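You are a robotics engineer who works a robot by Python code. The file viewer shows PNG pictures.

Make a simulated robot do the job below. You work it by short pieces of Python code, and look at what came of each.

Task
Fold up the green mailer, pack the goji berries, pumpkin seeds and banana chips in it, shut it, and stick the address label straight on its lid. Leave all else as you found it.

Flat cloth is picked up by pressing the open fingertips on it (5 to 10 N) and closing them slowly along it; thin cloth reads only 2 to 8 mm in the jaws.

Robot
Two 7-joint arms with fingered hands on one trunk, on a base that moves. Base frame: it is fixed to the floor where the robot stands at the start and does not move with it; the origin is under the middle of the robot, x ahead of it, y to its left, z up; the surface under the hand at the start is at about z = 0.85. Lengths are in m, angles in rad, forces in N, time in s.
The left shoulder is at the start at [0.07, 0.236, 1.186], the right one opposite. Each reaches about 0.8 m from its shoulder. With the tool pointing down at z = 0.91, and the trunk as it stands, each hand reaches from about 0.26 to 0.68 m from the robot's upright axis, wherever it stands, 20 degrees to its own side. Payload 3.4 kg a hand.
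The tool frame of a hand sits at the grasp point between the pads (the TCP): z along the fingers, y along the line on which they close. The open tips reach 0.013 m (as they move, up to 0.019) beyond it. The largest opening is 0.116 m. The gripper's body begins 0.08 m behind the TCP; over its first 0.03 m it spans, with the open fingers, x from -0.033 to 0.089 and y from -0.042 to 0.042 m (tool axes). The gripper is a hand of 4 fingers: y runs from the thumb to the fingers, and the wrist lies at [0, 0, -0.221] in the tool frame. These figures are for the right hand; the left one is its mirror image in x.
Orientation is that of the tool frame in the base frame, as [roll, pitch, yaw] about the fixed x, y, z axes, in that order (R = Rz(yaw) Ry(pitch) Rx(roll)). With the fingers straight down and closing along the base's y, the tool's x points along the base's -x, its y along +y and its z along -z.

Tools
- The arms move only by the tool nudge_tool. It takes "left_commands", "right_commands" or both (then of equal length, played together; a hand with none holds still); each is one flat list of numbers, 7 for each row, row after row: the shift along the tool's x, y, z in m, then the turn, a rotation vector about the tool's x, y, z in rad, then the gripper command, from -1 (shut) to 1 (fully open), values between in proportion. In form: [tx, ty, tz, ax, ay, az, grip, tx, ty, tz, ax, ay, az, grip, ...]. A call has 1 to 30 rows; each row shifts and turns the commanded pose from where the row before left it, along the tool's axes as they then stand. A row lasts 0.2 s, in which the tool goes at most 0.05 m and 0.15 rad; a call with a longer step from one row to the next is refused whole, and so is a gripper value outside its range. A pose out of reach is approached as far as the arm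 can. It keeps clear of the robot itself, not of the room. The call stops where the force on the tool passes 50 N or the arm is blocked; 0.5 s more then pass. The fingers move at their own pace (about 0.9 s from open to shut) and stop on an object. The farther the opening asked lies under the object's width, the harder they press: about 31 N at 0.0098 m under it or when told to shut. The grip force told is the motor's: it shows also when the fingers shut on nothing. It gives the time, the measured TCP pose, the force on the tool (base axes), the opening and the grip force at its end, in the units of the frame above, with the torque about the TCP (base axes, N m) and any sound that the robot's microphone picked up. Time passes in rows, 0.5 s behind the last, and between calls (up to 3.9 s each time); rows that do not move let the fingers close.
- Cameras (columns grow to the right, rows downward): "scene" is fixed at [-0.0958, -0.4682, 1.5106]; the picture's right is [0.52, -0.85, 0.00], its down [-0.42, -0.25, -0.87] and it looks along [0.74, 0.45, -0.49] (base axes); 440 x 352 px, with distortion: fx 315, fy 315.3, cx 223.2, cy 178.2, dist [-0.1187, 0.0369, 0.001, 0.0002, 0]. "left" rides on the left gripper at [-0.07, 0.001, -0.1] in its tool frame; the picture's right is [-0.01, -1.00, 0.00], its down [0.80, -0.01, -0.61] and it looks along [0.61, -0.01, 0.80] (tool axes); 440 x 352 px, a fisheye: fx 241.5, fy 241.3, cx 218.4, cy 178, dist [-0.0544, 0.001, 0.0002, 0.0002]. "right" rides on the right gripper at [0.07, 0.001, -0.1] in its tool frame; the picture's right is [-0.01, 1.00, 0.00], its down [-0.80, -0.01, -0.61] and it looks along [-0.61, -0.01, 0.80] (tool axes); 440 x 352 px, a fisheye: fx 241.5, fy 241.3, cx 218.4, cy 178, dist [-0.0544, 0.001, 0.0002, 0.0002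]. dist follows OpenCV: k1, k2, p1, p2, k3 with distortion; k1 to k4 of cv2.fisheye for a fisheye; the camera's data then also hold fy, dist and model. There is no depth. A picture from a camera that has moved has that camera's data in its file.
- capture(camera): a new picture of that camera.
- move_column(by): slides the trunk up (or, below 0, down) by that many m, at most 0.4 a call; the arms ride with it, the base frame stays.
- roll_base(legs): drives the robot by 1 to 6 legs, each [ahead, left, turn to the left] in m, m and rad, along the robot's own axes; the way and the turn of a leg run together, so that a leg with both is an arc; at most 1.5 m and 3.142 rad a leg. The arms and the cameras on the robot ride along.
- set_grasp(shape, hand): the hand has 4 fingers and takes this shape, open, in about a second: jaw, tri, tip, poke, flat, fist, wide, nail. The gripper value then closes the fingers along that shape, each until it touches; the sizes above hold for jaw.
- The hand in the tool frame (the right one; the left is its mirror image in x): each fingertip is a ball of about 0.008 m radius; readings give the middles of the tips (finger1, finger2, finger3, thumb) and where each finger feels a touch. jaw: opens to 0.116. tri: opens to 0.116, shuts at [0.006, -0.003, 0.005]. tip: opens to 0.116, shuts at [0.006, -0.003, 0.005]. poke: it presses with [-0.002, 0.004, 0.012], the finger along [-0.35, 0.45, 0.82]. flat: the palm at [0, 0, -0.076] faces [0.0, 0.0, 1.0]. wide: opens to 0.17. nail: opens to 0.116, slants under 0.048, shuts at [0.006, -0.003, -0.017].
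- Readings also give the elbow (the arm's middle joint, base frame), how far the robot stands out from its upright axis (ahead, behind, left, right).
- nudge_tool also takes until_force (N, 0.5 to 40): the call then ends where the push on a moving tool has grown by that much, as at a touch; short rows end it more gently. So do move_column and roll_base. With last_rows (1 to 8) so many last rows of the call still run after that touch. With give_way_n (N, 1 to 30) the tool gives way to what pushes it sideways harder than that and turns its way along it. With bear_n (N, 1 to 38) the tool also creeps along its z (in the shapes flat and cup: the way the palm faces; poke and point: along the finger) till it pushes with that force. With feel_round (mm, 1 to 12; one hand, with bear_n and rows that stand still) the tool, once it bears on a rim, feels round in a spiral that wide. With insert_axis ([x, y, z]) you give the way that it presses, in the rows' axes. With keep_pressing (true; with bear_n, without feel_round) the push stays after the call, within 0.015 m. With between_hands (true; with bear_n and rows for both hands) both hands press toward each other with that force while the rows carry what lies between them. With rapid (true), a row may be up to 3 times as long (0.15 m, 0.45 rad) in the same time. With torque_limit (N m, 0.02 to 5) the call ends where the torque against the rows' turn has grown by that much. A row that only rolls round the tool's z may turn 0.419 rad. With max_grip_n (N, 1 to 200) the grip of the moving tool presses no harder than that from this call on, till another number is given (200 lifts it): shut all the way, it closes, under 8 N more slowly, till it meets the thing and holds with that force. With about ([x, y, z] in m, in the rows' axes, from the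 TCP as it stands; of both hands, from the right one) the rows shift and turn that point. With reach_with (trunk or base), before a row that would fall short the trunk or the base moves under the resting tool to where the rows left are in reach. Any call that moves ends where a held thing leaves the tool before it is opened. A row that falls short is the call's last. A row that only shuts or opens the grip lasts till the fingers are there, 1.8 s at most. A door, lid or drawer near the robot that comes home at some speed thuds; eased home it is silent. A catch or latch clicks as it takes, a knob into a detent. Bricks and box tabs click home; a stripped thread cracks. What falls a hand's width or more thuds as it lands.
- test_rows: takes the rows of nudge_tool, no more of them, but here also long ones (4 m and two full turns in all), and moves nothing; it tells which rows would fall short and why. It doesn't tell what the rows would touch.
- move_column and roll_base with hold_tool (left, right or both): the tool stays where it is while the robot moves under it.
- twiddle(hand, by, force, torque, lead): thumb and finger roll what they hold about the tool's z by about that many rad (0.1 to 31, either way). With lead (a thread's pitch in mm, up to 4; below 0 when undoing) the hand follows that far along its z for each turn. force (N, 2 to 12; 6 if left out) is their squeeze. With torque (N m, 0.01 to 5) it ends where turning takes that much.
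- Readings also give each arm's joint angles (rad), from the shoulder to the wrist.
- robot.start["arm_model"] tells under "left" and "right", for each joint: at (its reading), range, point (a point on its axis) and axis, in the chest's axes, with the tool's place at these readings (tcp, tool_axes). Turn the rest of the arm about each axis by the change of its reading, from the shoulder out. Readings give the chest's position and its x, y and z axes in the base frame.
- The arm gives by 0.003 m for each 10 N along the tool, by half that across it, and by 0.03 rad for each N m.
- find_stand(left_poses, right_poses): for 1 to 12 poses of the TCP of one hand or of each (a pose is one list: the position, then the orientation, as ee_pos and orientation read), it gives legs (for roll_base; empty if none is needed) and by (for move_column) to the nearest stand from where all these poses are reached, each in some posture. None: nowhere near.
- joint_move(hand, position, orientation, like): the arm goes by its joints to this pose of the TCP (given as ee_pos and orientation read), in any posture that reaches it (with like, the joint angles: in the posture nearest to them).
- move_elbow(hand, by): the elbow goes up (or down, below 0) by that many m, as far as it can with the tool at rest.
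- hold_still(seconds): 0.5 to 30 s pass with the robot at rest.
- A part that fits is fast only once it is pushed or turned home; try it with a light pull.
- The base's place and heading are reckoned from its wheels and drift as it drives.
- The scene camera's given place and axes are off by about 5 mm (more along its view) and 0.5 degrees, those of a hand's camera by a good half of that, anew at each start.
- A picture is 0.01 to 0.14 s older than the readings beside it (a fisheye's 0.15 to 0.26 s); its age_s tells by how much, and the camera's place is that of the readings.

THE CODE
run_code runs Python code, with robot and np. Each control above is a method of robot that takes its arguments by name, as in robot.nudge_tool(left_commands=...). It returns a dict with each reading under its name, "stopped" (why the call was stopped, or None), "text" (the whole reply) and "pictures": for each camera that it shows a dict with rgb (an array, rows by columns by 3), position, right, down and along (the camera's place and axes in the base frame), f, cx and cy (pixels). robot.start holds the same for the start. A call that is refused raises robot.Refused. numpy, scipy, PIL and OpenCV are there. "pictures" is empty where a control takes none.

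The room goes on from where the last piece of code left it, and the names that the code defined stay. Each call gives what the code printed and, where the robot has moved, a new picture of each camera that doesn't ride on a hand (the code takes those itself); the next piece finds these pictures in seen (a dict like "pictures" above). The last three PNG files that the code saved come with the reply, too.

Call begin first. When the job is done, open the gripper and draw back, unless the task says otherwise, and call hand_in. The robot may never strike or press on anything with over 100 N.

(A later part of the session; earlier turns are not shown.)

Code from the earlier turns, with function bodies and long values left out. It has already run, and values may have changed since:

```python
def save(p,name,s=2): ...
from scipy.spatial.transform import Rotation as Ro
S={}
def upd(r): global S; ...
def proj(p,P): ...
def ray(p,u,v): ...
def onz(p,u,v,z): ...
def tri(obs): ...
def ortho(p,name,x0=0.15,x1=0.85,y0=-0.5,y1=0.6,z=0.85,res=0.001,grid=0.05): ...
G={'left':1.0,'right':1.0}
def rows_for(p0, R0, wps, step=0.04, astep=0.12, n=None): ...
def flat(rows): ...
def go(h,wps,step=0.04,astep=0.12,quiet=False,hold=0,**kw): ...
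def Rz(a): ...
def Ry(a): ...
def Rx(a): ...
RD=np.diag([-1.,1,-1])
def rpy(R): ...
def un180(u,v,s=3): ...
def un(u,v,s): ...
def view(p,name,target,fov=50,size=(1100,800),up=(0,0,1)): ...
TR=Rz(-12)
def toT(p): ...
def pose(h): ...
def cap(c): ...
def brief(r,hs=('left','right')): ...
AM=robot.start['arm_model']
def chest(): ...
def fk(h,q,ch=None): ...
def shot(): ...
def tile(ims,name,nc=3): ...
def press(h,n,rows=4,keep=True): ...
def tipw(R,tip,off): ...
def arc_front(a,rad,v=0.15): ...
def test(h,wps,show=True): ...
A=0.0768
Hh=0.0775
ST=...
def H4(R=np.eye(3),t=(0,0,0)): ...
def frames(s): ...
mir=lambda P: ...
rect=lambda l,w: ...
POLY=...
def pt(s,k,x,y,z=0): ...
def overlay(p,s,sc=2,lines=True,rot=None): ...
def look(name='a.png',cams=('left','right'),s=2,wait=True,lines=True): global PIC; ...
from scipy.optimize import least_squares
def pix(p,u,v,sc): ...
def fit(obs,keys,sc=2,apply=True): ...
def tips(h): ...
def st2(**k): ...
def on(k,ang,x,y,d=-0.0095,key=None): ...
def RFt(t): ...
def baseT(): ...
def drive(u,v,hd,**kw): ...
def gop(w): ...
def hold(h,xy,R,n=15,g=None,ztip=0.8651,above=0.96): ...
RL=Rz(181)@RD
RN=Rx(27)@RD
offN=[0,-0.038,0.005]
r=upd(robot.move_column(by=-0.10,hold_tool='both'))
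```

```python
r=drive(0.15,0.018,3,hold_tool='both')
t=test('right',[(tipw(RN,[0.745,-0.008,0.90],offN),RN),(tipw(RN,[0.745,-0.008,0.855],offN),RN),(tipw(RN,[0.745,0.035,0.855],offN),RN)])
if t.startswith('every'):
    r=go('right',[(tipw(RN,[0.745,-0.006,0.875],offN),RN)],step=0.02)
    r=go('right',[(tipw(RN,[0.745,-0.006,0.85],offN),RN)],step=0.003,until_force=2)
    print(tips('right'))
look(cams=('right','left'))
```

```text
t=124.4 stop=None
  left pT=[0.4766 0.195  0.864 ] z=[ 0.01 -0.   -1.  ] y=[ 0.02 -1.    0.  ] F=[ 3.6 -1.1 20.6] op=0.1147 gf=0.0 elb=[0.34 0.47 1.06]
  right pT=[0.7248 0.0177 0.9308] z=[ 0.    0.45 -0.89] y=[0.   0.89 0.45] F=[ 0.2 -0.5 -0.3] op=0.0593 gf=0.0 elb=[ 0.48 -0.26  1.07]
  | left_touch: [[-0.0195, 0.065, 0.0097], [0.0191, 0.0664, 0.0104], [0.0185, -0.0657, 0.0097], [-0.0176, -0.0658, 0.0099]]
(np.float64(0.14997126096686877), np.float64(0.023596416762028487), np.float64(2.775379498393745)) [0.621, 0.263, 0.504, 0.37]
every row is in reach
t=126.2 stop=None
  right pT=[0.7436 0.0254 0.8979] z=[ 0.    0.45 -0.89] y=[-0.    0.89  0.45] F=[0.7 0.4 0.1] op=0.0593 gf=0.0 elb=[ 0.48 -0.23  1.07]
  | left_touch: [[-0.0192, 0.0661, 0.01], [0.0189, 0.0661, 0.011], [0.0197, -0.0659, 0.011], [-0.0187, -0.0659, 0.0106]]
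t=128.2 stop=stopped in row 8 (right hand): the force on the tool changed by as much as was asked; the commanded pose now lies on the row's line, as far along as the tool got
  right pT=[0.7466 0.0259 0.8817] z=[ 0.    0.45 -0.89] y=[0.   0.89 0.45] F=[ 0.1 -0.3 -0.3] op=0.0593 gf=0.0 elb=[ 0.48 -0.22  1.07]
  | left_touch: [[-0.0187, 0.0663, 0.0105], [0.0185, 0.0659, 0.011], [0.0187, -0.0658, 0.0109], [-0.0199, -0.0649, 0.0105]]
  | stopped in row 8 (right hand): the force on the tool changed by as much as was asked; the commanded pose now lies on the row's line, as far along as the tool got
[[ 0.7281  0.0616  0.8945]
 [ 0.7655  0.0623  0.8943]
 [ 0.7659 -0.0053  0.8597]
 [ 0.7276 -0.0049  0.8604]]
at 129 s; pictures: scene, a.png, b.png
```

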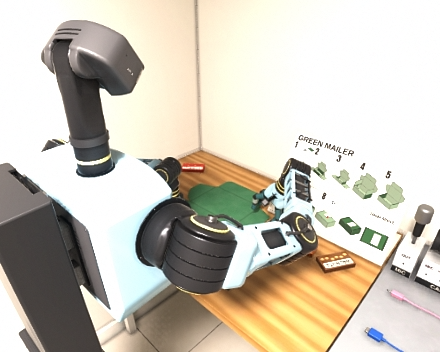

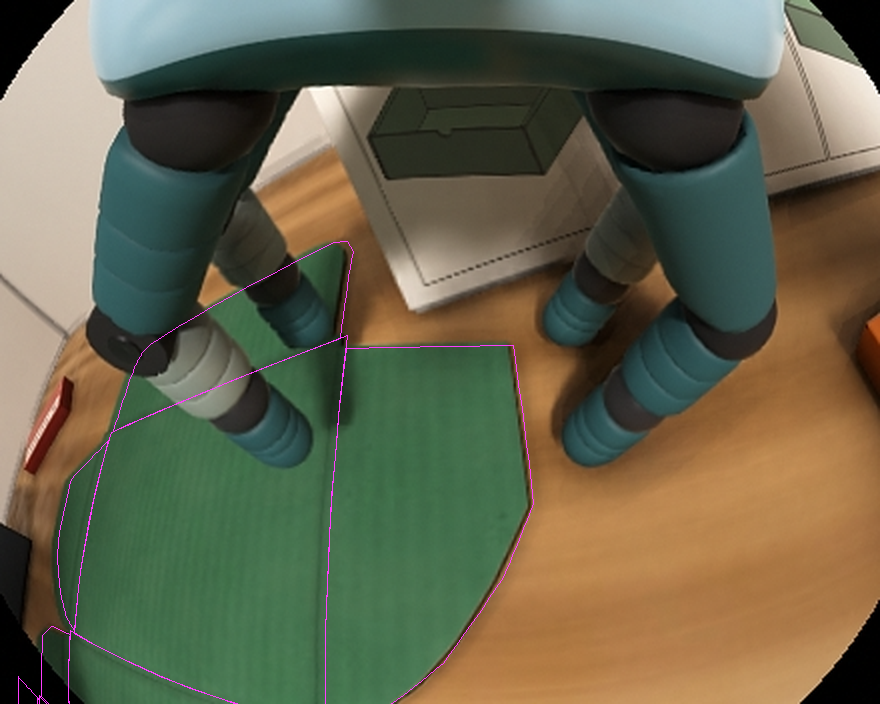

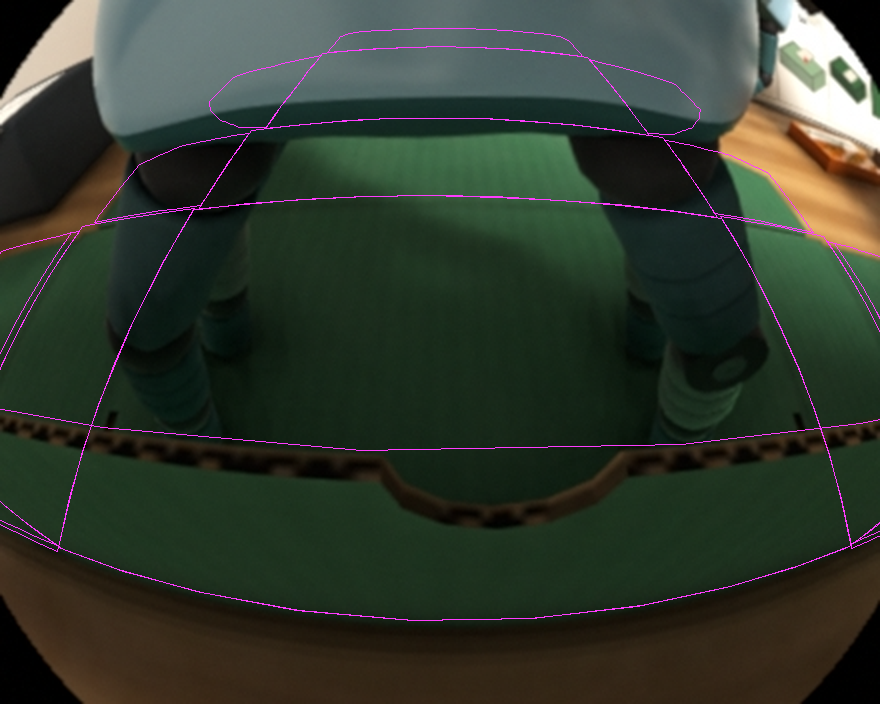

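```python
p,R=pose('right')
r=go('right',[(p+[-0.007,0.006,0.001],RN)],step=0.005,quiet=True)
r=press('right',2.5,keep=False); print(tips('right')[2:])
for i in range(3):
    p,R=pose('right')
    r=go('right',[(p+[0,0.007,0],None)],step=0.0025,bear_n=2.5); print(tips('right')[2:])
    F=TR.T@np.array(r['right_wrist_force'])
    if F[1]<-7: break
look(cams=('right',))
```

```text
t=130.8 stop=None
  right pT=[0.7399 0.0333 0.8802] z=[ 0.    0.45 -0.89] y=[-0.    0.89  0.45] F=[-0.4 -0.6  2.3] op=0.0592 gf=0.0 elb=[ 0.48 -0.23  1.07]
  | left_touch: [[-0.0188, 0.066, 0.0105], [0.0192, 0.0655, 0.0109], [0.0199, -0.0659, 0.0108], [-0.0186, -0.0661, 0.0104]]
  | right_touch: [-, -, [-0.0179, -0.0408, 0.0132], [0.0191, -0.0413, 0.0127]]
[[0.7592 0.002  0.8583]
 [0.7209 0.0024 0.8589]]
t=132.0 stop=None
  right pT=[0.7406 0.0385 0.8804] z=[ 0.    0.45 -0.89] y=[-0.    0.89  0.45] F=[ 0.6 -0.9  0.8] op=0.0595 gf=0.1 elb=[ 0.48 -0.22  1.07]
  | left_touch: [[-0.0188, 0.0658, 0.01], [0.0182, 0.0663, 0.0097], [0.0191, -0.0657, 0.0109], [-0.0191, -0.0659, 0.01]]
  | right_touch: [-, -, [-0.0181, -0.0423, 0.0127], [0.0189, -0.0421, 0.0132]]
[[0.7599 0.0072 0.8585]
 [0.7223 0.0069 0.8595]]
t=133.3 stop=None
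  right pT=[0.7399 0.0458 0.8817] z=[ 0.    0.45 -0.89] y=[-0.    0.89  0.45] F=[ 0.2 -0.9  1.6] op=0.0599 gf=0.1 elb=[ 0.48 -0.22  1.07]
  | left_touch: [[-0.0185, 0.0662, 0.0095], [0.0198, 0.0671, 0.0112], [0.0196, -0.0657, 0.0112], [-0.0195, -0.0658, 0.0101]]
  | right_touch: [-, -, [-0.0193, -0.0399, 0.0129], [0.0196, -0.0406, 0.0123]]
[[0.7593 0.0146 0.8598]
 [0.7217 0.0142 0.8608]]
t=135.0 stop=None
  right pT=[0.7407 0.0503 0.8821] z=[-0.    0.45 -0.89] y=[0.   0.89 0.45] F=[ 1.  -4.7  0. ] op=0.0550 gf=1.4 elb=[ 0.48 -0.21  1.07]
  | left_touch: [[-0.0191, 0.0665, 0.0118], [0.0188, 0.066, 0.0108], [0.0193, -0.0666, 0.0099], [-0.019, -0.0661, 0.0104]]
  | right_touch: [-, -, [-0.0139, -0.0401, 0.0131], [0.0227, -0.041, 0.0125]]
[[0.7594 0.0195 0.8617]
 [0.7219 0.0176 0.862 ]]
at 136 s; pictures: scene, a.png
```

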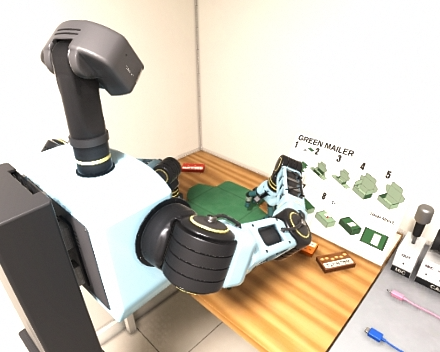

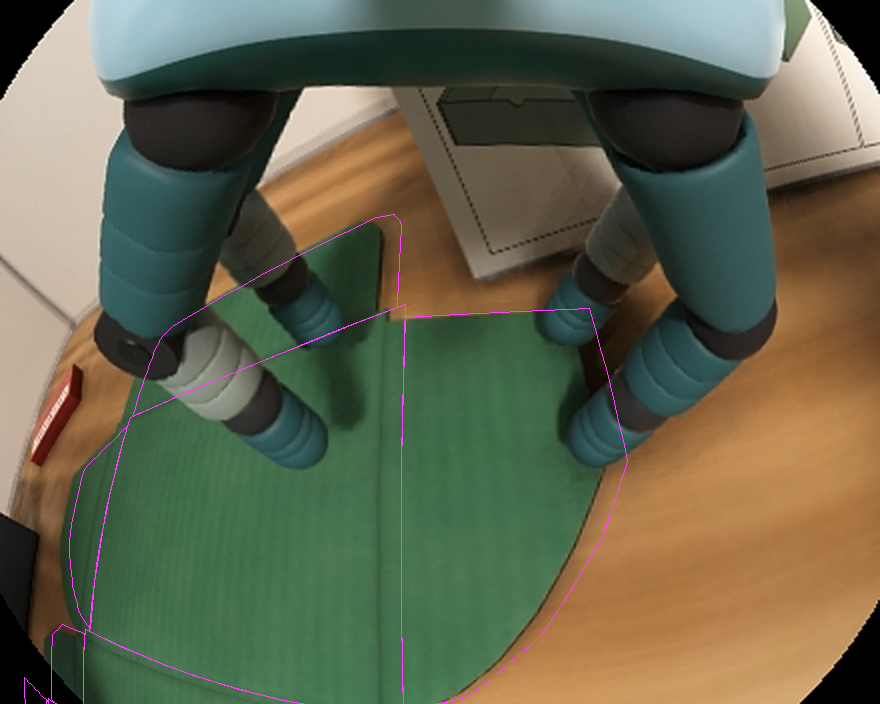

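```python
p,R=pose('right')
r=go('right',[(p+[0,-0.015,0.004],RN),(p+[0,-0.02,0.015],RN)],step=0.005,quiet=True)
RN=Rx(42)@RD
r=go('right',[(tipw(RN,[0.738,0.0,0.872],offN),RN)],step=0.01,astep=0.06,quiet=True)
r=go('right',[(tipw(RN,[0.738,0.0,0.85],offN),RN)],step=0.002,until_force=4); print(tips('right')[2:])
def rel(h,d,n=None,**kw):
    p,R=pose(h); d=np.array(d,float); n=n or max(1,int(np.ceil(np.linalg.norm(d)/0.02)))
    r=upd(robot.nudge_tool(**{h+'_commands':flat([list(R.T@d/n)+[0,0,0,G[h]]]*n)},**kw)); brief(r,(h,)); return r
r=rel('right',[0,0,-0.001]); print(tips('right')[2:])
```

```text
t=141.4 stop=stopped in row 10 (right hand): the force on the tool changed by as much as was asked; the commanded pose now lies on the row's line, as far along as the tool got
  right pT=[0.7372 0.0235 0.8877] z=[-0.    0.67 -0.75] y=[0.   0.75 0.67] F=[-0.4 -0.4  3.1] op=0.0586 gf=0.1 elb=[ 0.46 -0.25  1.04]
  | left_touch: [[-0.0192, 0.0662, 0.0101], [0.019, 0.0658, 0.0092], [0.0193, -0.0656, 0.0099], [-0.0186, -0.0658, 0.0094]]
  | right_touch: [-, -, [-0.0192, -0.0414, 0.014], [0.0186, -0.0411, 0.0122]]
  | stopped in row 10 (right hand): the force on the tool changed by as much as was asked; the commanded pose now lies on the row's line, as far along as the tool got
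[[ 0.7559 -0.001   0.8595]
 [ 0.7188 -0.0004  0.8594]]
t=141.9 stop=None
  right pT=[0.737 0.024 0.888] z=[-0.    0.67 -0.74] y=[-0.    0.74  0.67] F=[ 0.3 -0.5  4.5] op=0.0593 gf=0.0 elb=[ 0.46 -0.25  1.04]
  | left_touch: [[-0.019, 0.0663, 0.0114], [0.0192, 0.0661, 0.0115], [0.0196, -0.066, 0.0106], [-0.0192, -0.0666, 0.0113]]
  | right_touch: [-, -, [-0.019, -0.0409, 0.0128], [0.0194, -0.0403, 0.0134]]
[[ 0.7559 -0.0009  0.859 ]
 [ 0.7186 -0.0001  0.8592]]
at 142 s; pictures: scene
```

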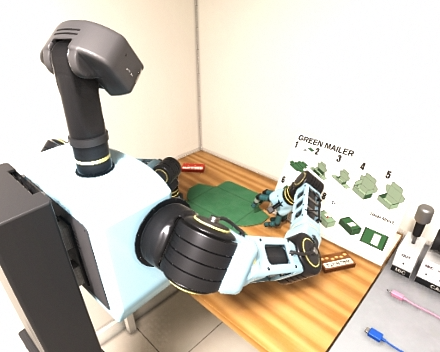

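```python
def F_(h): return TR.T@np.array(S[h+'_wrist_force'])
def relq(h,d,n=None,hold=0,**kw):
    p,R=pose(h); d=np.array(d,float); n=n or max(1,int(np.ceil(np.linalg.norm(d)/0.02)))
    return upd(robot.nudge_tool(**{h+'_commands':flat([list(R.T@d/n)+[0,0,0,G[h]]]*n+[[0,0,0,0,0,0,G[h]]]*hold)},**kw))
for i in range(8):
    r=relq('right',[0,0.004,0],2,hold=2); print(np.round(F_('right'),1),tips('right')[2:].ravel(),r.get('right_touch'))
    if F_('right')[1]<-8: break
look(cams=('right',))
```

```text
[-0.3 -2.2  8.5] [ 0.7559 -0.0002  0.8588  0.7188  0.0015  0.8585] [None, None, [-0.019, -0.0421, 0.0128], [0.0179, -0.0424, 0.0135]]
[ 1.  -2.7  6.2] [0.7565 0.0063 0.8591 0.7192 0.007  0.8597] [None, None, [-0.018, -0.0412, 0.0132], [0.019, -0.0422, 0.0142]]
[ 0.4 -1.   5.4] [0.7561 0.0085 0.858  0.7188 0.0092 0.8586] [None, None, [-0.0193, -0.042, 0.0131], [0.0187, -0.0424, 0.0121]]
[-0.5 -3.2  5. ] [0.7563 0.0141 0.8571 0.719  0.0148 0.8577] [None, None, [-0.0196, -0.0409, 0.0126], [0.0187, -0.0416, 0.0136]]
[-0.2 -4.4  3.9] [0.7574 0.014  0.8573 0.7192 0.0135 0.8576] [None, None, [-0.0191, -0.0415, 0.0131], [0.0183, -0.0414, 0.0121]]
[-0.3 -7.8  5.4] [0.7571 0.017  0.8601 0.7198 0.0157 0.8593] [None, None, [-0.0181, -0.041, 0.0132], [0.0192, -0.0422, 0.012]]
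[ 0.8 -9.5  6. ] [0.7577 0.0206 0.8611 0.7211 0.0197 0.861 ] [None, None, None, [0.0191, -0.0408, 0.0123]]
at 151 s; pictures: scene, a.png
```

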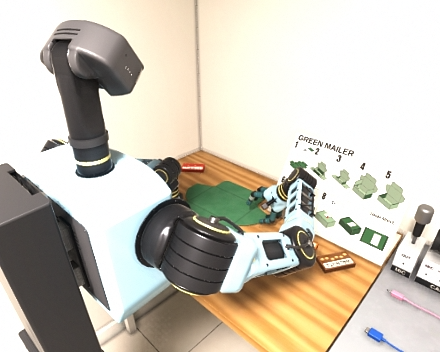

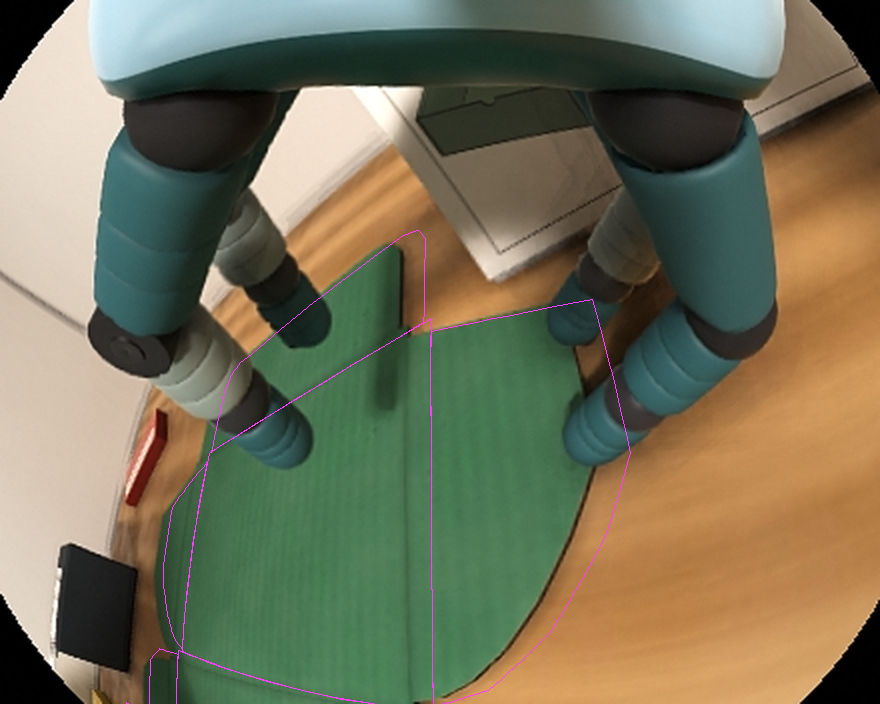

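```python
r=relq('right',[0,-0.012,0.006]); r=relq('right',[-0.02,-0.02,0.06])
r=go('left',[([0.477,0.195,0.90],RL),([0.49,0.195,1.0],RL)],step=0.02)
RW=Rx(60)@RD
r=go('right',[([0.68,-0.04,0.97],RW)],step=0.03)
look(cams=('right','left'))
print(S['left_joint angles'],S['right_joint angles'])
```

```text
t=156.1 stop=None
  left pT=[0.4901 0.196  0.9928] z=[-0.  0. -1.] y=[ 0.01 -1.   -0.  ] F=[-0.  -0.4  1. ] op=0.1151 gf=0.0 elb=[0.38 0.47 1.14]
t=157.5 stop=None
  right pT=[ 0.6815 -0.041   0.9711] z=[ 0.01  0.87 -0.5 ] y=[-0.    0.5   0.87] F=[ 0.8 -0.4  0.6] op=0.0593 gf=0.0 elb=[ 0.4  -0.34  1.01]
[1.243, 0.911, -1.141, 2.297, 1.529, -1.826, -0.279] [0.625, 0.541, -0.438, 1.52, 1.649, -1.391, -1.082]
at 158 s; pictures: scene, a.png, b.png
```

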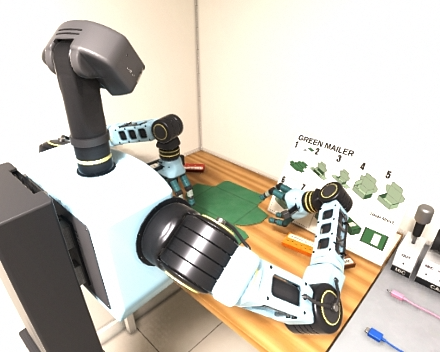

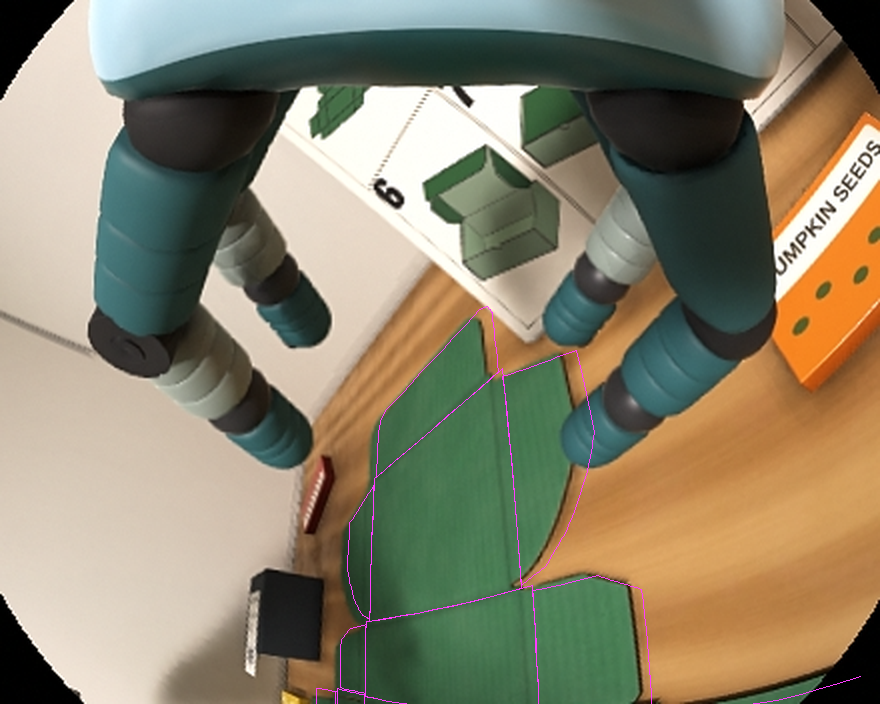

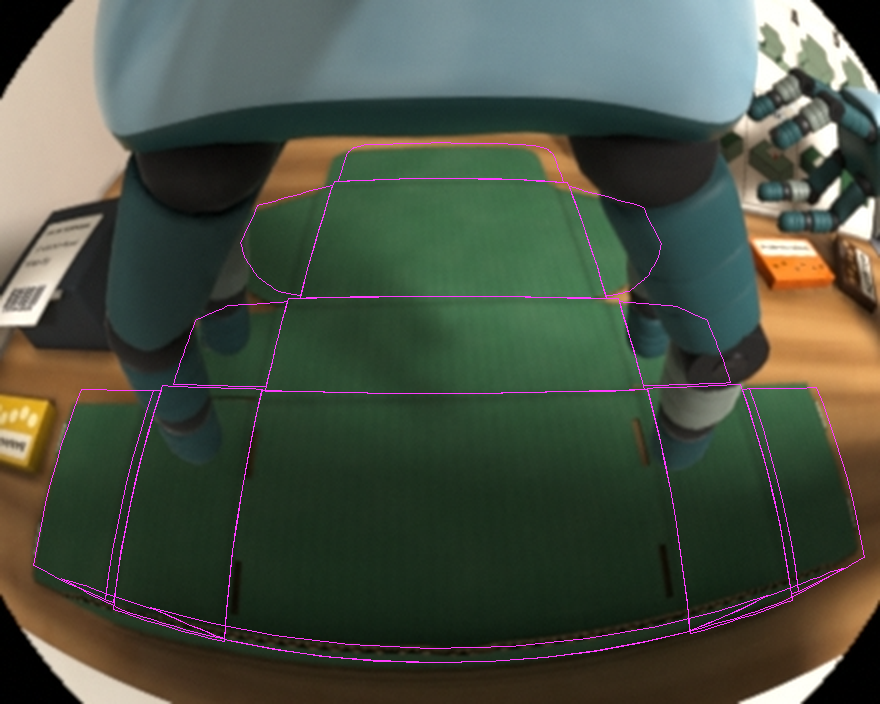

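```python
R_,L_=PIC['right'],PIC['left']
fit([(L_,'iL',.0755,-.071,75,402),(L_,'iR',.0755,.071,806,385),(L_,'base',.024,-.114,648,465),(L_,'base',.056,-.114,637,420),(L_,'base',-.056,-.114,670,598),(L_,'base',-.024,-.114,663,545),(L_,'base',-.056,.114,233,613),(L_,'base',-.024,.114,238,562),
  (R_,'dR',.068,.119,562,352),(R_,'eBR',.0715,.059,628,585)],['u','v','yaw'],2)
def finger_pts(w,zt=0.005,L1=0.048,L2=0.056):
    b=np.array([0.0306,-0.087]); t=np.array([max(w/2+0.008,0.005),zt]); d=t-b; D=min(np.linalg.norm(d),L1+L2-1e-4); e=d/np.linalg.norm(d)
    a=(L1**2-L2**2+D**2)/(2*D); hh=np.sqrt(max(L1**2-a*a,0)); k=b+a*e+hh*np.array([e[1],-e[0]])
    return b,k,t
def hand_spheres(h,w,zt=0.005):
    sg=1 if h=='right' else -1; out={}
    b,k,t=finger_pts(w,zt)
    for sx in(1,-1):
        for sy in(1,-1):
            nm=('c' if sx==1 else 'o')+('+' if sy==1 else '-')
            out['tip'+nm]=[(sg*sx*0.019,sy*t[0],t[1],0.008)]
            out['fin'+nm]=[(sg*sx*0.019,sy*q[0],q[1],0.009) for q in [t+(k-t)*f for f in(.3,.53,.76,1)]+[k+(b-k)*f for f in(.25,.5,.75,1)]]
    out['palm']=[(x,y,z,0.01) for x in(-.023,0,.023) for y in(-.032,-.01,.01,.032) for z in(-.086,-.105,-.12)]
    out['cam']=[(sg*x,y,z,0.01) for x in(.06,.079) for y in(-.006,.006) for z in(-.095,-.115)]
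    out['wrist']=[(0,0,-.145,.036),(0,0,-.17,.036),(0,0,-.221,.052)]
    return {k:np.array(v) for k,v in out.items()}
def pdist(P,poly):
    poly=np.array(poly,float); q=P[:,:2]; n=len(poly); dmin=np.full(len(P),9.); sgn=[]
    for i in range(n):
        a,b=poly[i],poly[(i+1)%n]; e=b-a; t=np.clip((q-a)@e/(e@e),0,1)
        dmin=np.minimum(dmin,np.linalg.norm(q-a-t[:,None]*e,axis=1)); sgn.append(e[0]*(q[:,1]-a[1])-e[1]*(q[:,0]-a[0]))
    sgn=np.array(sgn); ins=(sgn>=-1e-9).all(0)|(sgn<=1e-9).all(0)
    return np.hypot(np.where(ins,0,dmin),P[:,2])
def clear(h,p,R,w,s=None,thr=0.004,zt=0.005):
    s=s or ST; f=frames(s); res={}
    for nm,sp in hand_spheres(h,w,zt).items():
        C=sp[:,:3]@R.T+p
        for k,poly in POLY.items():
            M=f[k]; L=(C-M[:3,3])@M[:3,:3]; d=(pdist(L,poly)-sp[:,3]-0.0015).min()
            if d<thr: res[nm+':'+k]=int(round(d*1000))
        d=(C[:,2]-0.85-sp[:,3])[C[:,0]>0.355]
        if len(d) and d.min()<thr: res[nm+':table']=int(round(d.min()*1000))
    return res
def hclear(pl,Rl,wl,pr,Rr,wr):
    a=np.concatenate(list(hand_spheres('left',wl).values())); b=np.concatenate(list(hand_spheres('right',wr).values()))
    Ca=a[:,:3]@Rl.T+pl; Cb=b[:,:3]@Rr.T+pr
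    return round(float((np.linalg.norm(Ca[:,None]-Cb[None],axis=2)-a[:,3][:,None]-b[:,3][None]).min()),3)
def bp(p,R): return [float(x) for x in TR@np.array(p)]+rpy(TR@R)
yw=ST['yaw']
for ya in (90,-90):
    Rp=Rz(yw)@Ry(5)@Rz(ya)@RD; Rp2=Rz(yw)@Ry(-12)@Rz(ya)@RD
    pp=pt(ST,'F',0.045,0)
    r=robot.find_stand(left_poses=[bp(pp,Rp),bp(pp+[-0.0,0,0.09],Rp2)],right_poses=[bp([0.73,0.06,0.90],RW)]); print(r['text'])
```

```text
{'u': 0.4906, 'v': 0.1912, 'yaw': 2.5996} [ 1.8  1.  -1.8  1.7 -0.4 -0.3 -0.2  1.1 -1.2  0.1 -0.5  0.7 -0.1 -0.6  0.3  1.8 -0.3 -2.3  0.4 -1.1]
legs: [[0.0, 0.0, 0.262]]
by: -0.1
legs: [[0.0, 0.0, 0.262]]
by: -0.1
at 158 s; pictures: scene
```

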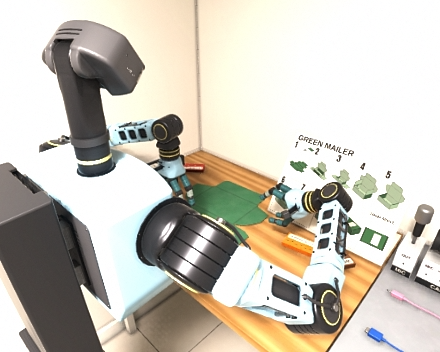

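```python
def ik(h,p,R,q0,ch=None,iters=60,mg=0.03):
    rg=np.array(AM[h]['range']); lo=rg[:,0]+mg; hi=rg[:,1]-mg; q=np.clip(np.array(q0,float),lo,hi); ch=ch or chest()
    for i in range(iters):
        pc,Rc,pts,ax=fk(h,q,ch); e=np.concatenate([p-pc,0.2*Ro.from_matrix(R@Rc.T).as_rotvec()])
        if np.linalg.norm(e)<3e-4: break
        J=np.concatenate([np.cross(ax,pc-pts).T,0.2*ax.T]); free=np.ones(7,bool)
        for k in range(4):
            Jf=J*free; dq=Jf.T@np.linalg.solve(Jf@Jf.T+1e-4*np.eye(6),e)
            bad=((q<=lo+1e-6)&(dq<0))|((q>=hi-1e-6)&(dq>0))
            if not bad.any(): break
            free&=~bad
        dq*=min(1,0.3/max(np.abs(dq).max(),1e-9)); q=np.clip(q+dq,lo,hi)
    return q,float(np.linalg.norm(e)),pts
def chs(u,v,hd,z): return np.array([u,v,z]),Rz(hd)
def track(h,poses,ch=None,q0=None,verbose=True):
    q=np.array(q0 if q0 is not None else S[h+'_joint angles']); out=[]; ch=ch or chest()
    for p,R in poses:
        p0,R0,_,_=fk(h,q,ch); rv=Ro.from_matrix(R@R0.T).as_rotvec(); n=int(max(np.linalg.norm(p-p0)/0.04,np.linalg.norm(rv)/0.25))+1
        for j in range(1,n+1):
            q,e,pts=ik(h,p0+(np.array(p)-p0)*j/n,Ro.from_rotvec(rv*j/n).as_matrix()@R0,q,ch,iters=60 if j==n else 6)
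        out.append(round(e*1000))
        if verbose: print('  ',h,round(e*1000),np.round(q,2),'elb',np.round(pts[3],2),'wr',np.round(pts[5],2))
    return out
def cage(s,x,al,w,yin=0.022,sg=-1):
    # right hand: outer finger pair under the lid's right flap
    M=frames(s)['L']; a=np.radians(al)
    Rl=np.array([[-1,0,0],[0,np.sin(a),np.cos(a)],[0,np.cos(a),-np.sin(a)]]).T
    tip=np.array([x,-0.109-yin,-0.0095]); R=M[:3,:3]@Rl
    return (M@np.append(tip,1))[:3]-R@np.array([0,-(w/2+0.008),0.005]),R
for stand in((0.12,0.02,15,1.19),(0.11,0.02,18,1.22),(0.12,0.04,15,1.24)):
    ch=chs(*stand); print(stand)
    Rp=Rz(yw)@Ry(5)@Rz(90)@RD; Rp2=Rz(yw)@Ry(-10)@Rz(90)@RD
    track('left',[(pp+[0,0,.07],Rp),(pp,Rp),(pp+[0,0,0.09],Rp2)],ch)
    track('right',[cage(st2(B=b,L=l),0.09,al,0.05) for b,l,al in((5,0,30),(40,15,25),(80,22,10),(110,22,-5),(130,22,-20))],ch)
```

```text
(0.12, 0.02, 15, 1.19)
   left 0 [ 1.25  0.63 -1.28  2.17  1.5  -1.82 -1.86] elb [0.31 0.46 1.12] wr [0.44 0.19 1.19]
   left 0 [ 1.14  0.65 -1.4   2.13  1.31 -1.7  -1.91] elb [0.3  0.46 1.1 ] wr [0.44 0.19 1.12]
   left 0 [ 1.28  0.7  -1.26  2.39  1.33 -1.78 -1.75] elb [0.3  0.47 1.13] wr [0.38 0.19 1.2 ]
   right 0 [ 0.73  0.36 -0.47  1.01  1.56 -1.21 -1.41] elb [ 0.45 -0.22  1.01] wr [ 0.74 -0.11  1.  ]
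   right 0 [ 0.24  0.58 -0.32  1.88  1.45 -0.77 -1.78] elb [ 0.36 -0.31  0.97] wr [ 0.6  -0.13  1.04]
   right 0 [-0.19  0.31 -0.02  2.13  1.72 -1.01 -2.97] elb [ 0.25 -0.28  0.93] wr [ 0.52 -0.16  1.  ]
   right 15 [ 1.56  1.22 -2.31  2.17  0.52  0.6  -1.84] elb [ 0.42 -0.41  1.17] wr [ 0.49 -0.17  0.99]
   right 0 [ 1.71  1.21 -2.46  2.25  0.17  0.42 -1.87] elb [ 0.42 -0.4   1.18] wr [ 0.48 -0.16  1.  ]
(0.11, 0.02, 18, 1.22)
   left 0 [ 1.24  0.56 -1.36  2.07  1.42 -1.76 -1.93] elb [0.29 0.45 1.15] wr [0.44 0.19 1.19]
   left 0 [ 1.13  0.56 -1.47  2.01  1.26 -1.64 -1.98] elb [0.28 0.45 1.12] wr [0.44 0.19 1.12]
   left 0 [ 1.26  0.64 -1.36  2.3   1.23 -1.71 -1.82] elb [0.27 0.47 1.15] wr [0.38 0.19 1.2 ]
   right 0 [ 0.7   0.38 -0.43  0.92  1.58 -1.19 -1.51] elb [ 0.45 -0.21  1.04] wr [ 0.74 -0.11  1.  ]
   right 0 [ 0.16  0.58 -0.25  1.83  1.51 -0.74 -1.9 ] elb [ 0.35 -0.3   0.99] wr [ 0.6  -0.13  1.04]
   right 22 [-0.26  0.24  0.06  2.08  1.68 -1.09 -2.97] elb [ 0.21 -0.18  0.95] wr [ 0.51 -0.16  1.  ]
   right 0 [ 0.75  1.31 -1.52  2.1   0.15  0.6  -1.6 ] elb [ 0.39 -0.41  1.15] wr [ 0.49 -0.17  0.99]
   right 0 [ 0.87  1.34 -1.64  2.18 -0.31  0.47 -1.55] elb [ 0.39 -0.41  1.16] wr [ 0.48 -0.16  1.  ]
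(0.12, 0.04, 15, 1.24)
   left 0 [ 1.19  0.58 -1.4   2.13  1.37 -1.72 -1.84] elb [0.31 0.47 1.16] wr [0.44 0.19 1.19]
   left 0 [ 1.09  0.58 -1.51  2.05  1.21 -1.6  -1.9 ] elb [0.3  0.46 1.13] wr [0.44 0.19 1.12]
   left 0 [ 1.22  0.64 -1.41  2.35  1.16 -1.7  -1.71] elb [0.3  0.48 1.16] wr [0.38 0.19 1.2 ]
   right 0 [ 0.71  0.33 -0.45  0.84  1.59 -1.2  -1.6 ] elb [ 0.45 -0.2   1.06] wr [ 0.74 -0.11  1.  ]
   right 0 [ 0.14  0.54 -0.27  1.79  1.56 -0.77 -2.01] elb [ 0.34 -0.29  1.01] wr [ 0.6  -0.13  1.04]
   right 32 [-0.28  0.12  0.1   2.05  1.61 -1.24 -2.97] elb [ 0.21 -0.14  0.97] wr [ 0.51 -0.15  1.02]
   right 0 [ 1.18  1.23 -2.04  2.03  0.36  0.68 -1.81] elb [ 0.41 -0.39  1.18] wr [ 0.49 -0.17  0.99]
   right 0 [ 1.3   1.25 -2.16  2.12 -0.    0.5  -1.86] elb [ 0.41 -0.39  1.2 ] wr [ 0.48 -0.16  1.  ]
at 158 s; pictures: none, as the robot has not moved
```

```python
def cage(s,x,al,w,yin=0.022):
    M=frames(s)['L']; a=np.radians(al)
    Rl=np.array([[1,0,0],[0,-np.sin(a),-np.cos(a)],[0,np.cos(a),-np.sin(a)]]).T
    tip=np.array([x,-0.109-yin,-0.0095]); R=M[:3,:3]@Rl
    return (M@np.append(tip,1))[:3]-R@np.array([0,(w/2+0.008),0.005]),R
r=go('right',[([0.62,-0.10,1.0],RW@Rz(90)),([0.62,-0.12,1.0],RW@Rz(179))],astep=0.14)
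r=upd(robot.move_column(by=0.03))
r=drive(0.085,0.02,15)
Rp=Rz(yw)@Ry(5)@Rz(90)@RD
r=go('left',[(pp+[0.04,0.03,.11],Rz(140)@RD,gop(0.045)),(pp+[0,0,.075],Rp)],astep=0.14)
print(S['left_joint angles'],S['right_joint angles'])
look(cams=('right','left'))
```

```text
t=164.0 stop=None
  right pT=[ 0.6201 -0.1177  1.0006] z=[-0.    0.87 -0.5 ] y=[ 0.01 -0.5  -0.87] F=[-0.2  0.5 -0.1] op=0.0593 gf=0.1 elb=[ 0.34 -0.43  1.05]
t=167.4 stop=None
  left pT=[0.3811 0.2621 1.0216] z=[-0.  0. -1.] y=[ 0.23 -0.97 -0.  ] F=[-1.  -0.5 -0.9] op=0.1151 gf=0.1 elb=[0.21 0.5  1.17]
  right pT=[ 0.5751 -0.0168  1.0291] z=[-0.2   0.84 -0.5 ] y=[ 0.12 -0.48 -0.87] F=[ 0.2 -0.1  0.4] op=0.0593 gf=0.0 elb=[ 0.37 -0.38  1.08]
(np.float64(0.07803398211029097), np.float64(0.020062592953324566), np.float64(15.666929888837268)) [0.555, 0.263, 0.506, 0.531]
t=171.3 stop=None
  left pT=[0.4176 0.1863 0.9714] z=[-0.09 -0.01 -1.  ] y=[-1.   -0.04  0.09] F=[ 0.5  0.3 -0.1] op=0.0447 gf=0.0 elb=[0.28 0.45 1.16]
[1.311, 0.592, -1.382, 2.032, 1.475, -1.731, -1.95] [0.492, 0.974, -0.428, 1.789, 2.009, -1.297, 2.014]
at 172 s; pictures: scene, a.png, b.png
```

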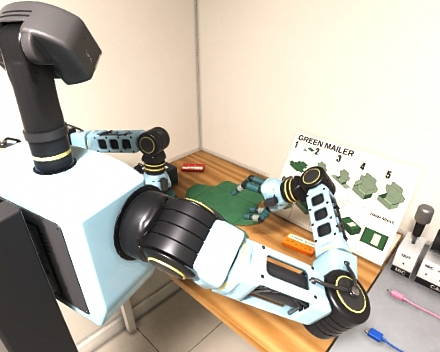

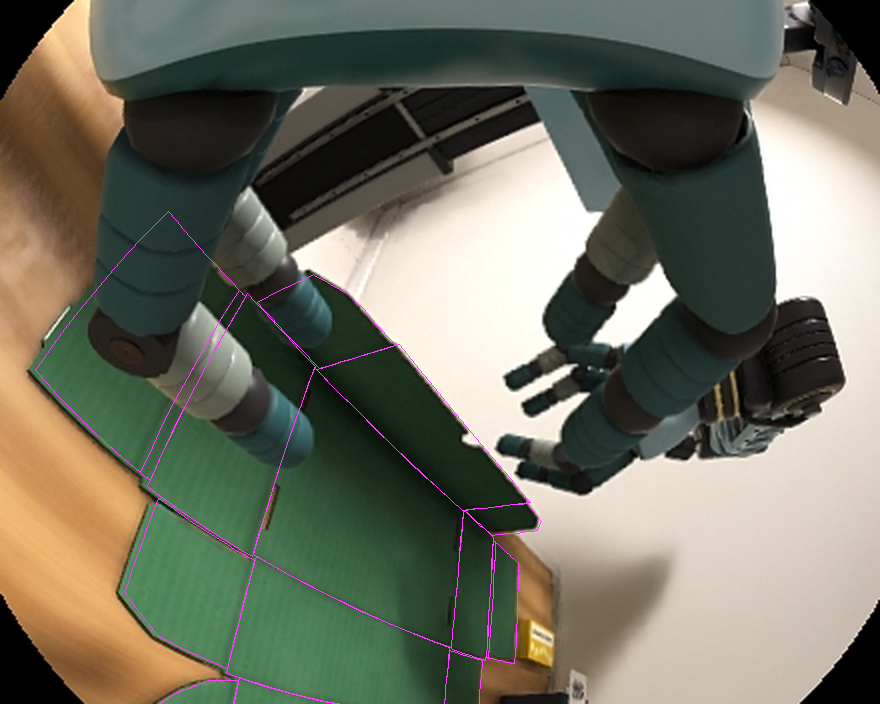

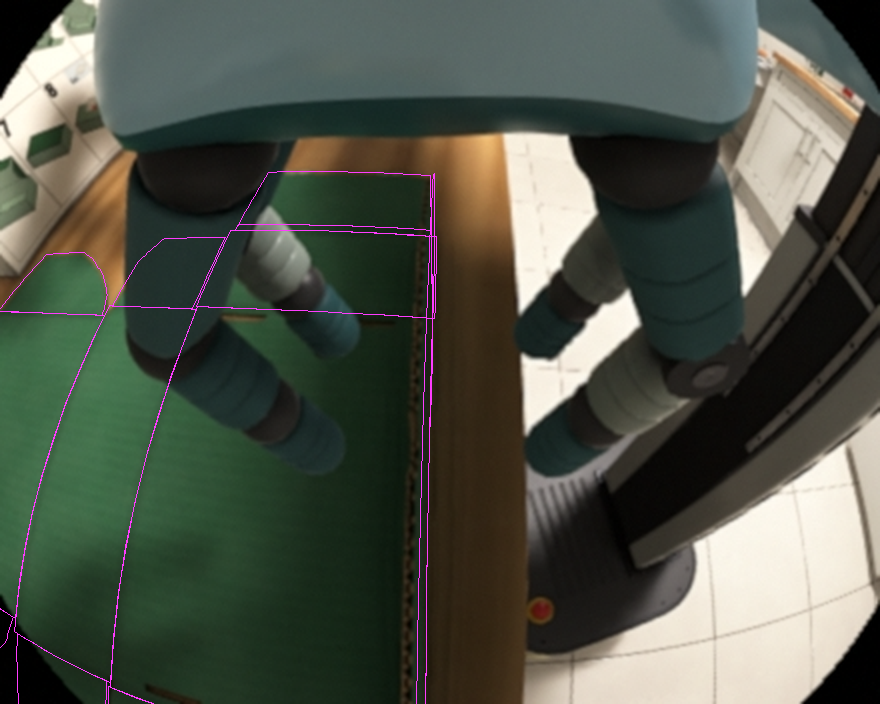

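```python
r=go('right',[([0.64,-0.08,0.98],RW@Rz(179))],quiet=True)
pp=pt(ST,'F',0.042,0)+[0.002,0,0]
r=go('left',[(pp,Rp)],step=0.015,until_force=5)
r=go('left',[(pose('left')[0],None,-1)],hold=2,max_grip_n=200)
p0=pose('left')[0]
Rp2=Ry(-14)@Rp
r=go('left',[(p0+[-0.01,0,0.03],Ry(-5)@Rp),(p0+[-0.035,0,0.08],Rp2)],step=0.01,astep=0.04,hold=4)
print(S['left_torque'])
ST2=dict(ST); ST.update(u=ST['u']-0.024,z=ST['z']+0.07,pitch=8,F=75)
look(cams=('right','left'),lines=False)
```

```text
t=177.3 stop=None
  left pT=[0.4189 0.1903 0.8929] z=[-0.09 -0.   -1.  ] y=[-1.   -0.05  0.09] F=[-0.5 -0.2  1. ] op=0.0447 gf=0.1 elb=[0.27 0.45 1.13]
t=179.7 stop=None
  left pT=[0.4189 0.1903 0.8927] z=[-0.09 -0.01 -1.  ] y=[-1.   -0.04  0.09] F=[-0.4 -0.2 -0.4] op=0.0001 gf=30.8 elb=[0.27 0.44 1.13]
  | left_touch: [[-0.0188, 0.0029, 0.0039], [0.0192, 0.0018, 0.0042], [0.0189, -0.0008, 0.0031], [-0.0184, -0.0002, 0.0031]]
t=183.0 stop=None
  left pT=[0.384  0.19   0.9735] z=[ 0.16  0.   -0.99] y=[-0.99 -0.04 -0.15] F=[-0.8  0.5 -0.9] op=0.0001 gf=31.1 elb=[0.25 0.48 1.16]
  | left_touch: [[-0.0191, 0.0032, 0.0037], [0.0179, 0.0026, 0.0044], [0.0198, -0.0006, 0.0025], [-0.0183, 0.0005, 0.0031]]
[0.03, 0.09, -0.03]
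at 183 s; pictures: scene, a.png, b.png
```

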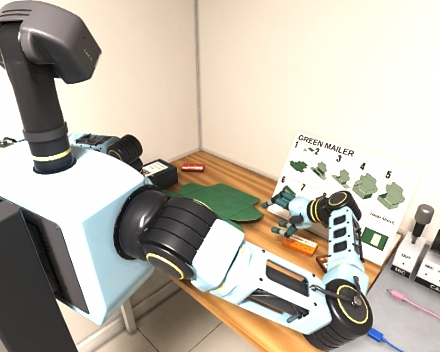

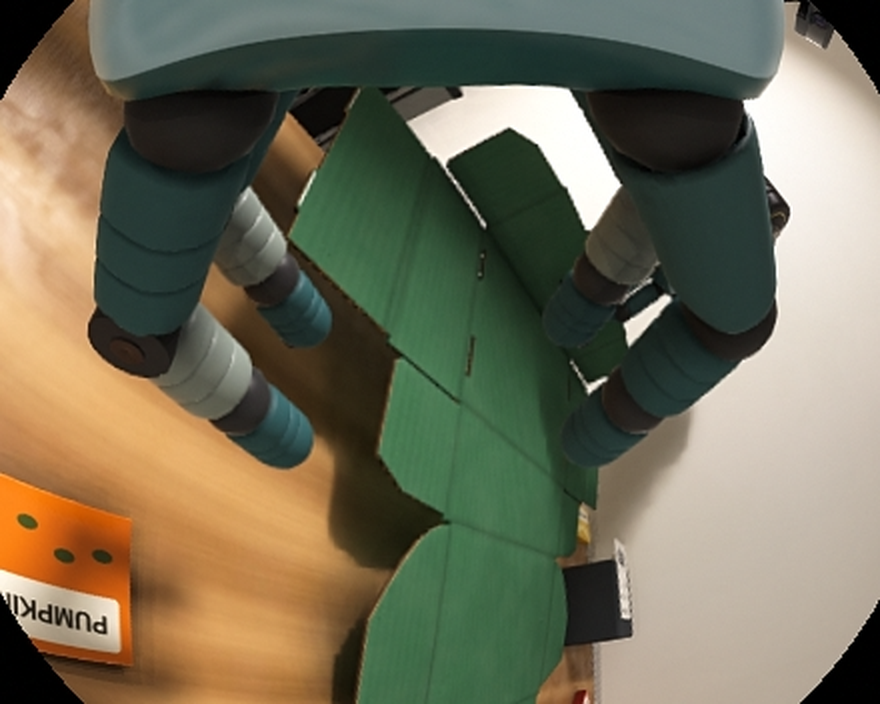

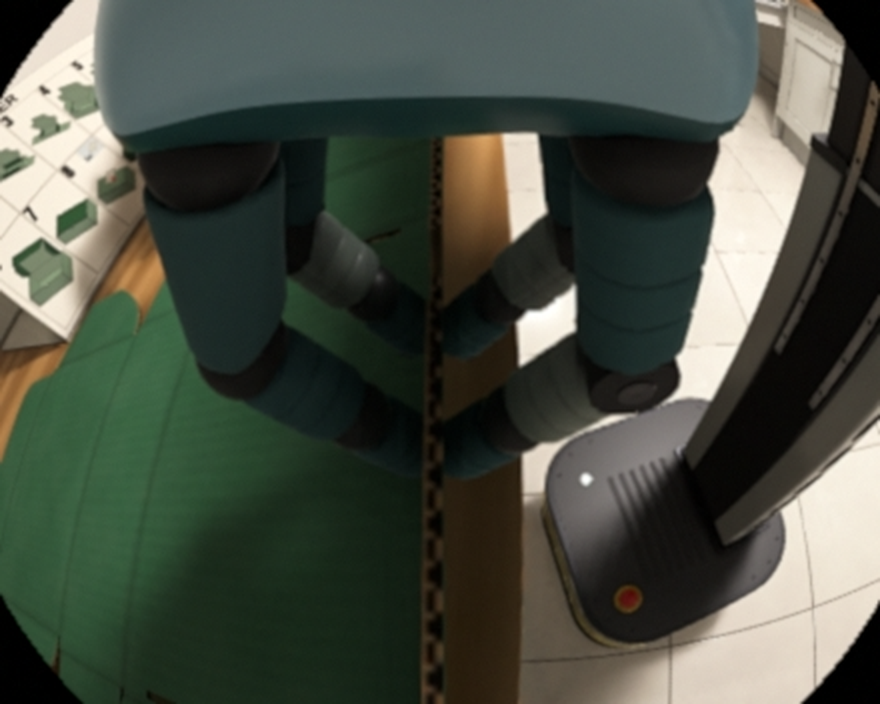

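```python
R_,L_=PIC['right'],PIC['left']
def fit(obs,keys,sc=2,apply=True,extra=None):
    def res(x):
        s=dict(ST); s.update(zip(keys,x))
        e=[proj(p,pt(s,k,a,b))[0]-pix(p,u,v,sc) for p,k,a,b,u,v in obs]
        if extra: e.append(np.array(extra(s)))
        return np.concatenate(e)
    o=least_squares(res,[ST[k] for k in keys],x_scale=[0.001 if k in 'uvz' else 1 for k in keys])
    print({k:round(float(x),4) for k,x in zip(keys,o.x)},np.round(o.fun,1))
    if apply: ST.update({k:float(x) for k,x in zip(keys,o.x)})
pL=pose('left')[0]
fit([(R_,'iR',.0755,.071,290,238),(R_,'iR',.0755,-.071,360,90),(R_,'eBR',.0715,.003,400,355),(R_,'eBR',.0715,.059,380,452),(R_,'B',.0775,-.118,445,518),(R_,'base',A,-.118,459,401),(R_,'eFR',.0715,-.003,448,165),(R_,'eFR',.0715,-.059,510,128),(R_,'dR',.068,.066,368,620)],
   ['u','v','z','yaw','pitch','roll','F','B','L','sR'],2,extra=lambda s:(pt(s,'F',0.042,0)-pL)*500)
print(pt(ST,'dR',.068,.066),pt(ST,'dR',.068,.119),pt(ST,'T',.071,0),pt(ST,'B',Hh,0))
overlay(R_,ST).save('a.png')
```

```text
{'u': 0.4671, 'v': 0.1914, 'z': 0.9183, 'yaw': 2.3377, 'pitch': 10.072, 'roll': -0.6061, 'F': 66.7616, 'B': -0.9907, 'L': 2.2714, 'sR': -1.9846} [ 2.6 -0.6 -2.1  2.2 -0.7  0.7 -0.1  0.3  0.1 -0.3 -2.  -0.9  1.4 -1.7  0.1 -1.6 -0.2  0.8 -1.  -0.9 -0.4]
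[0.6913 0.0234 0.8817] [0.7437 0.0256 0.8736] [0.8369 0.2066 0.8562] [0.6186 0.1976 0.89  ]
at 183 s; pictures: a.png
```

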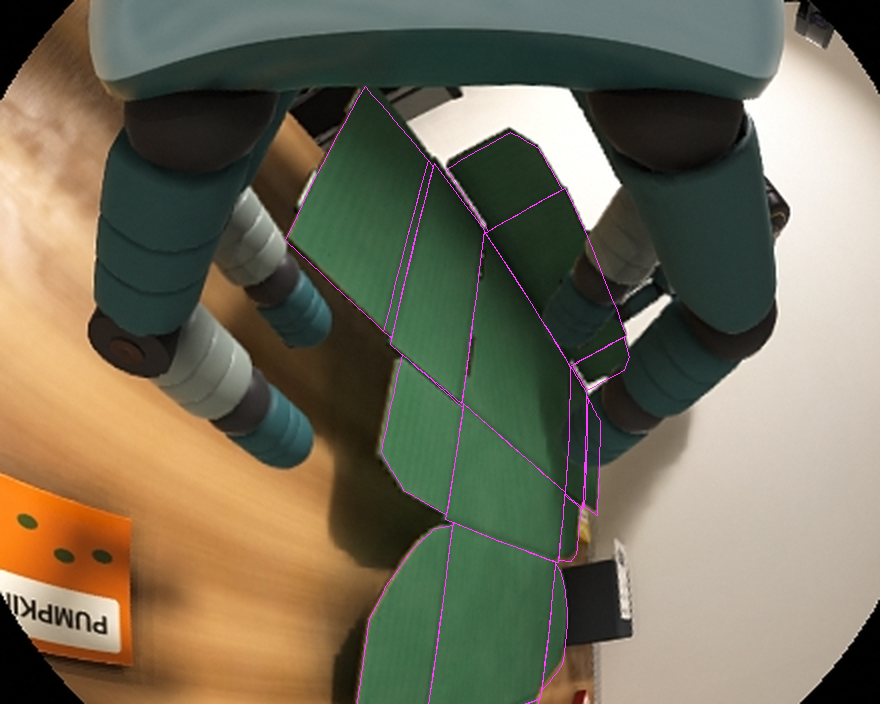

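```python
r=go('left',[(pose('left')[0]+[0,0,0.022],None)],step=0.01)
ST['z']+=0.02; ST['pitch']+=1
sflat=st2(u=0.463,z=0.8515+0.022,pitch=0,roll=0,B=0,L=0,F=95,sR=0)
pc,Rc=cage(sflat,0.09,30,0.05)
print(pc,clear('right',pc,Rc,0.05))
r=go('right',[(pc+[-0.01,-0.075,0.05],Rc,gop(0.05)),(pc+[0,-0.07,0.0],Rc)],step=0.015,until_force=4)
print(tips('right'))
look(cams=('right',))
```

```text
t=184.5 stop=None
  left pT=[0.3844 0.1896 0.9954] z=[ 0.16 -0.   -0.99] y=[-0.99 -0.04 -0.16] F=[ 0.2 -1.1 -0.8] op=0.0001 gf=31.0 elb=[0.25 0.48 1.17]
  | left_touch: [[-0.0188, 0.0026, 0.0038], [0.0182, 0.0014, 0.0037], [0.0183, -0.0012, 0.0029], [-0.0182, -0.0007, 0.003]]
[0.7119 0.0827 0.8951] {}
t=192.5 stop=None
  right pT=[0.7131 0.0121 0.8971] z=[-0.04  0.87 -0.5 ] y=[ 0.02 -0.49 -0.87] F=[0.8 0.4 0.3] op=0.0494 gf=0.1 elb=[ 0.43 -0.26  1.06]
  | left_touch: [[-0.0195, 0.0018, 0.0043], [0.0182, 0.002, 0.0039], [0.0186, -0.0007, 0.0032], [-0.0181, -0.0009, 0.0034]]
[[ 0.7323  0.001   0.8661]
 [ 0.6946 -0.0017  0.8665]
 [ 0.6932  0.0312  0.9221]
 [ 0.7311  0.0333  0.9236]]
at 193 s; pictures: scene, a.png
```

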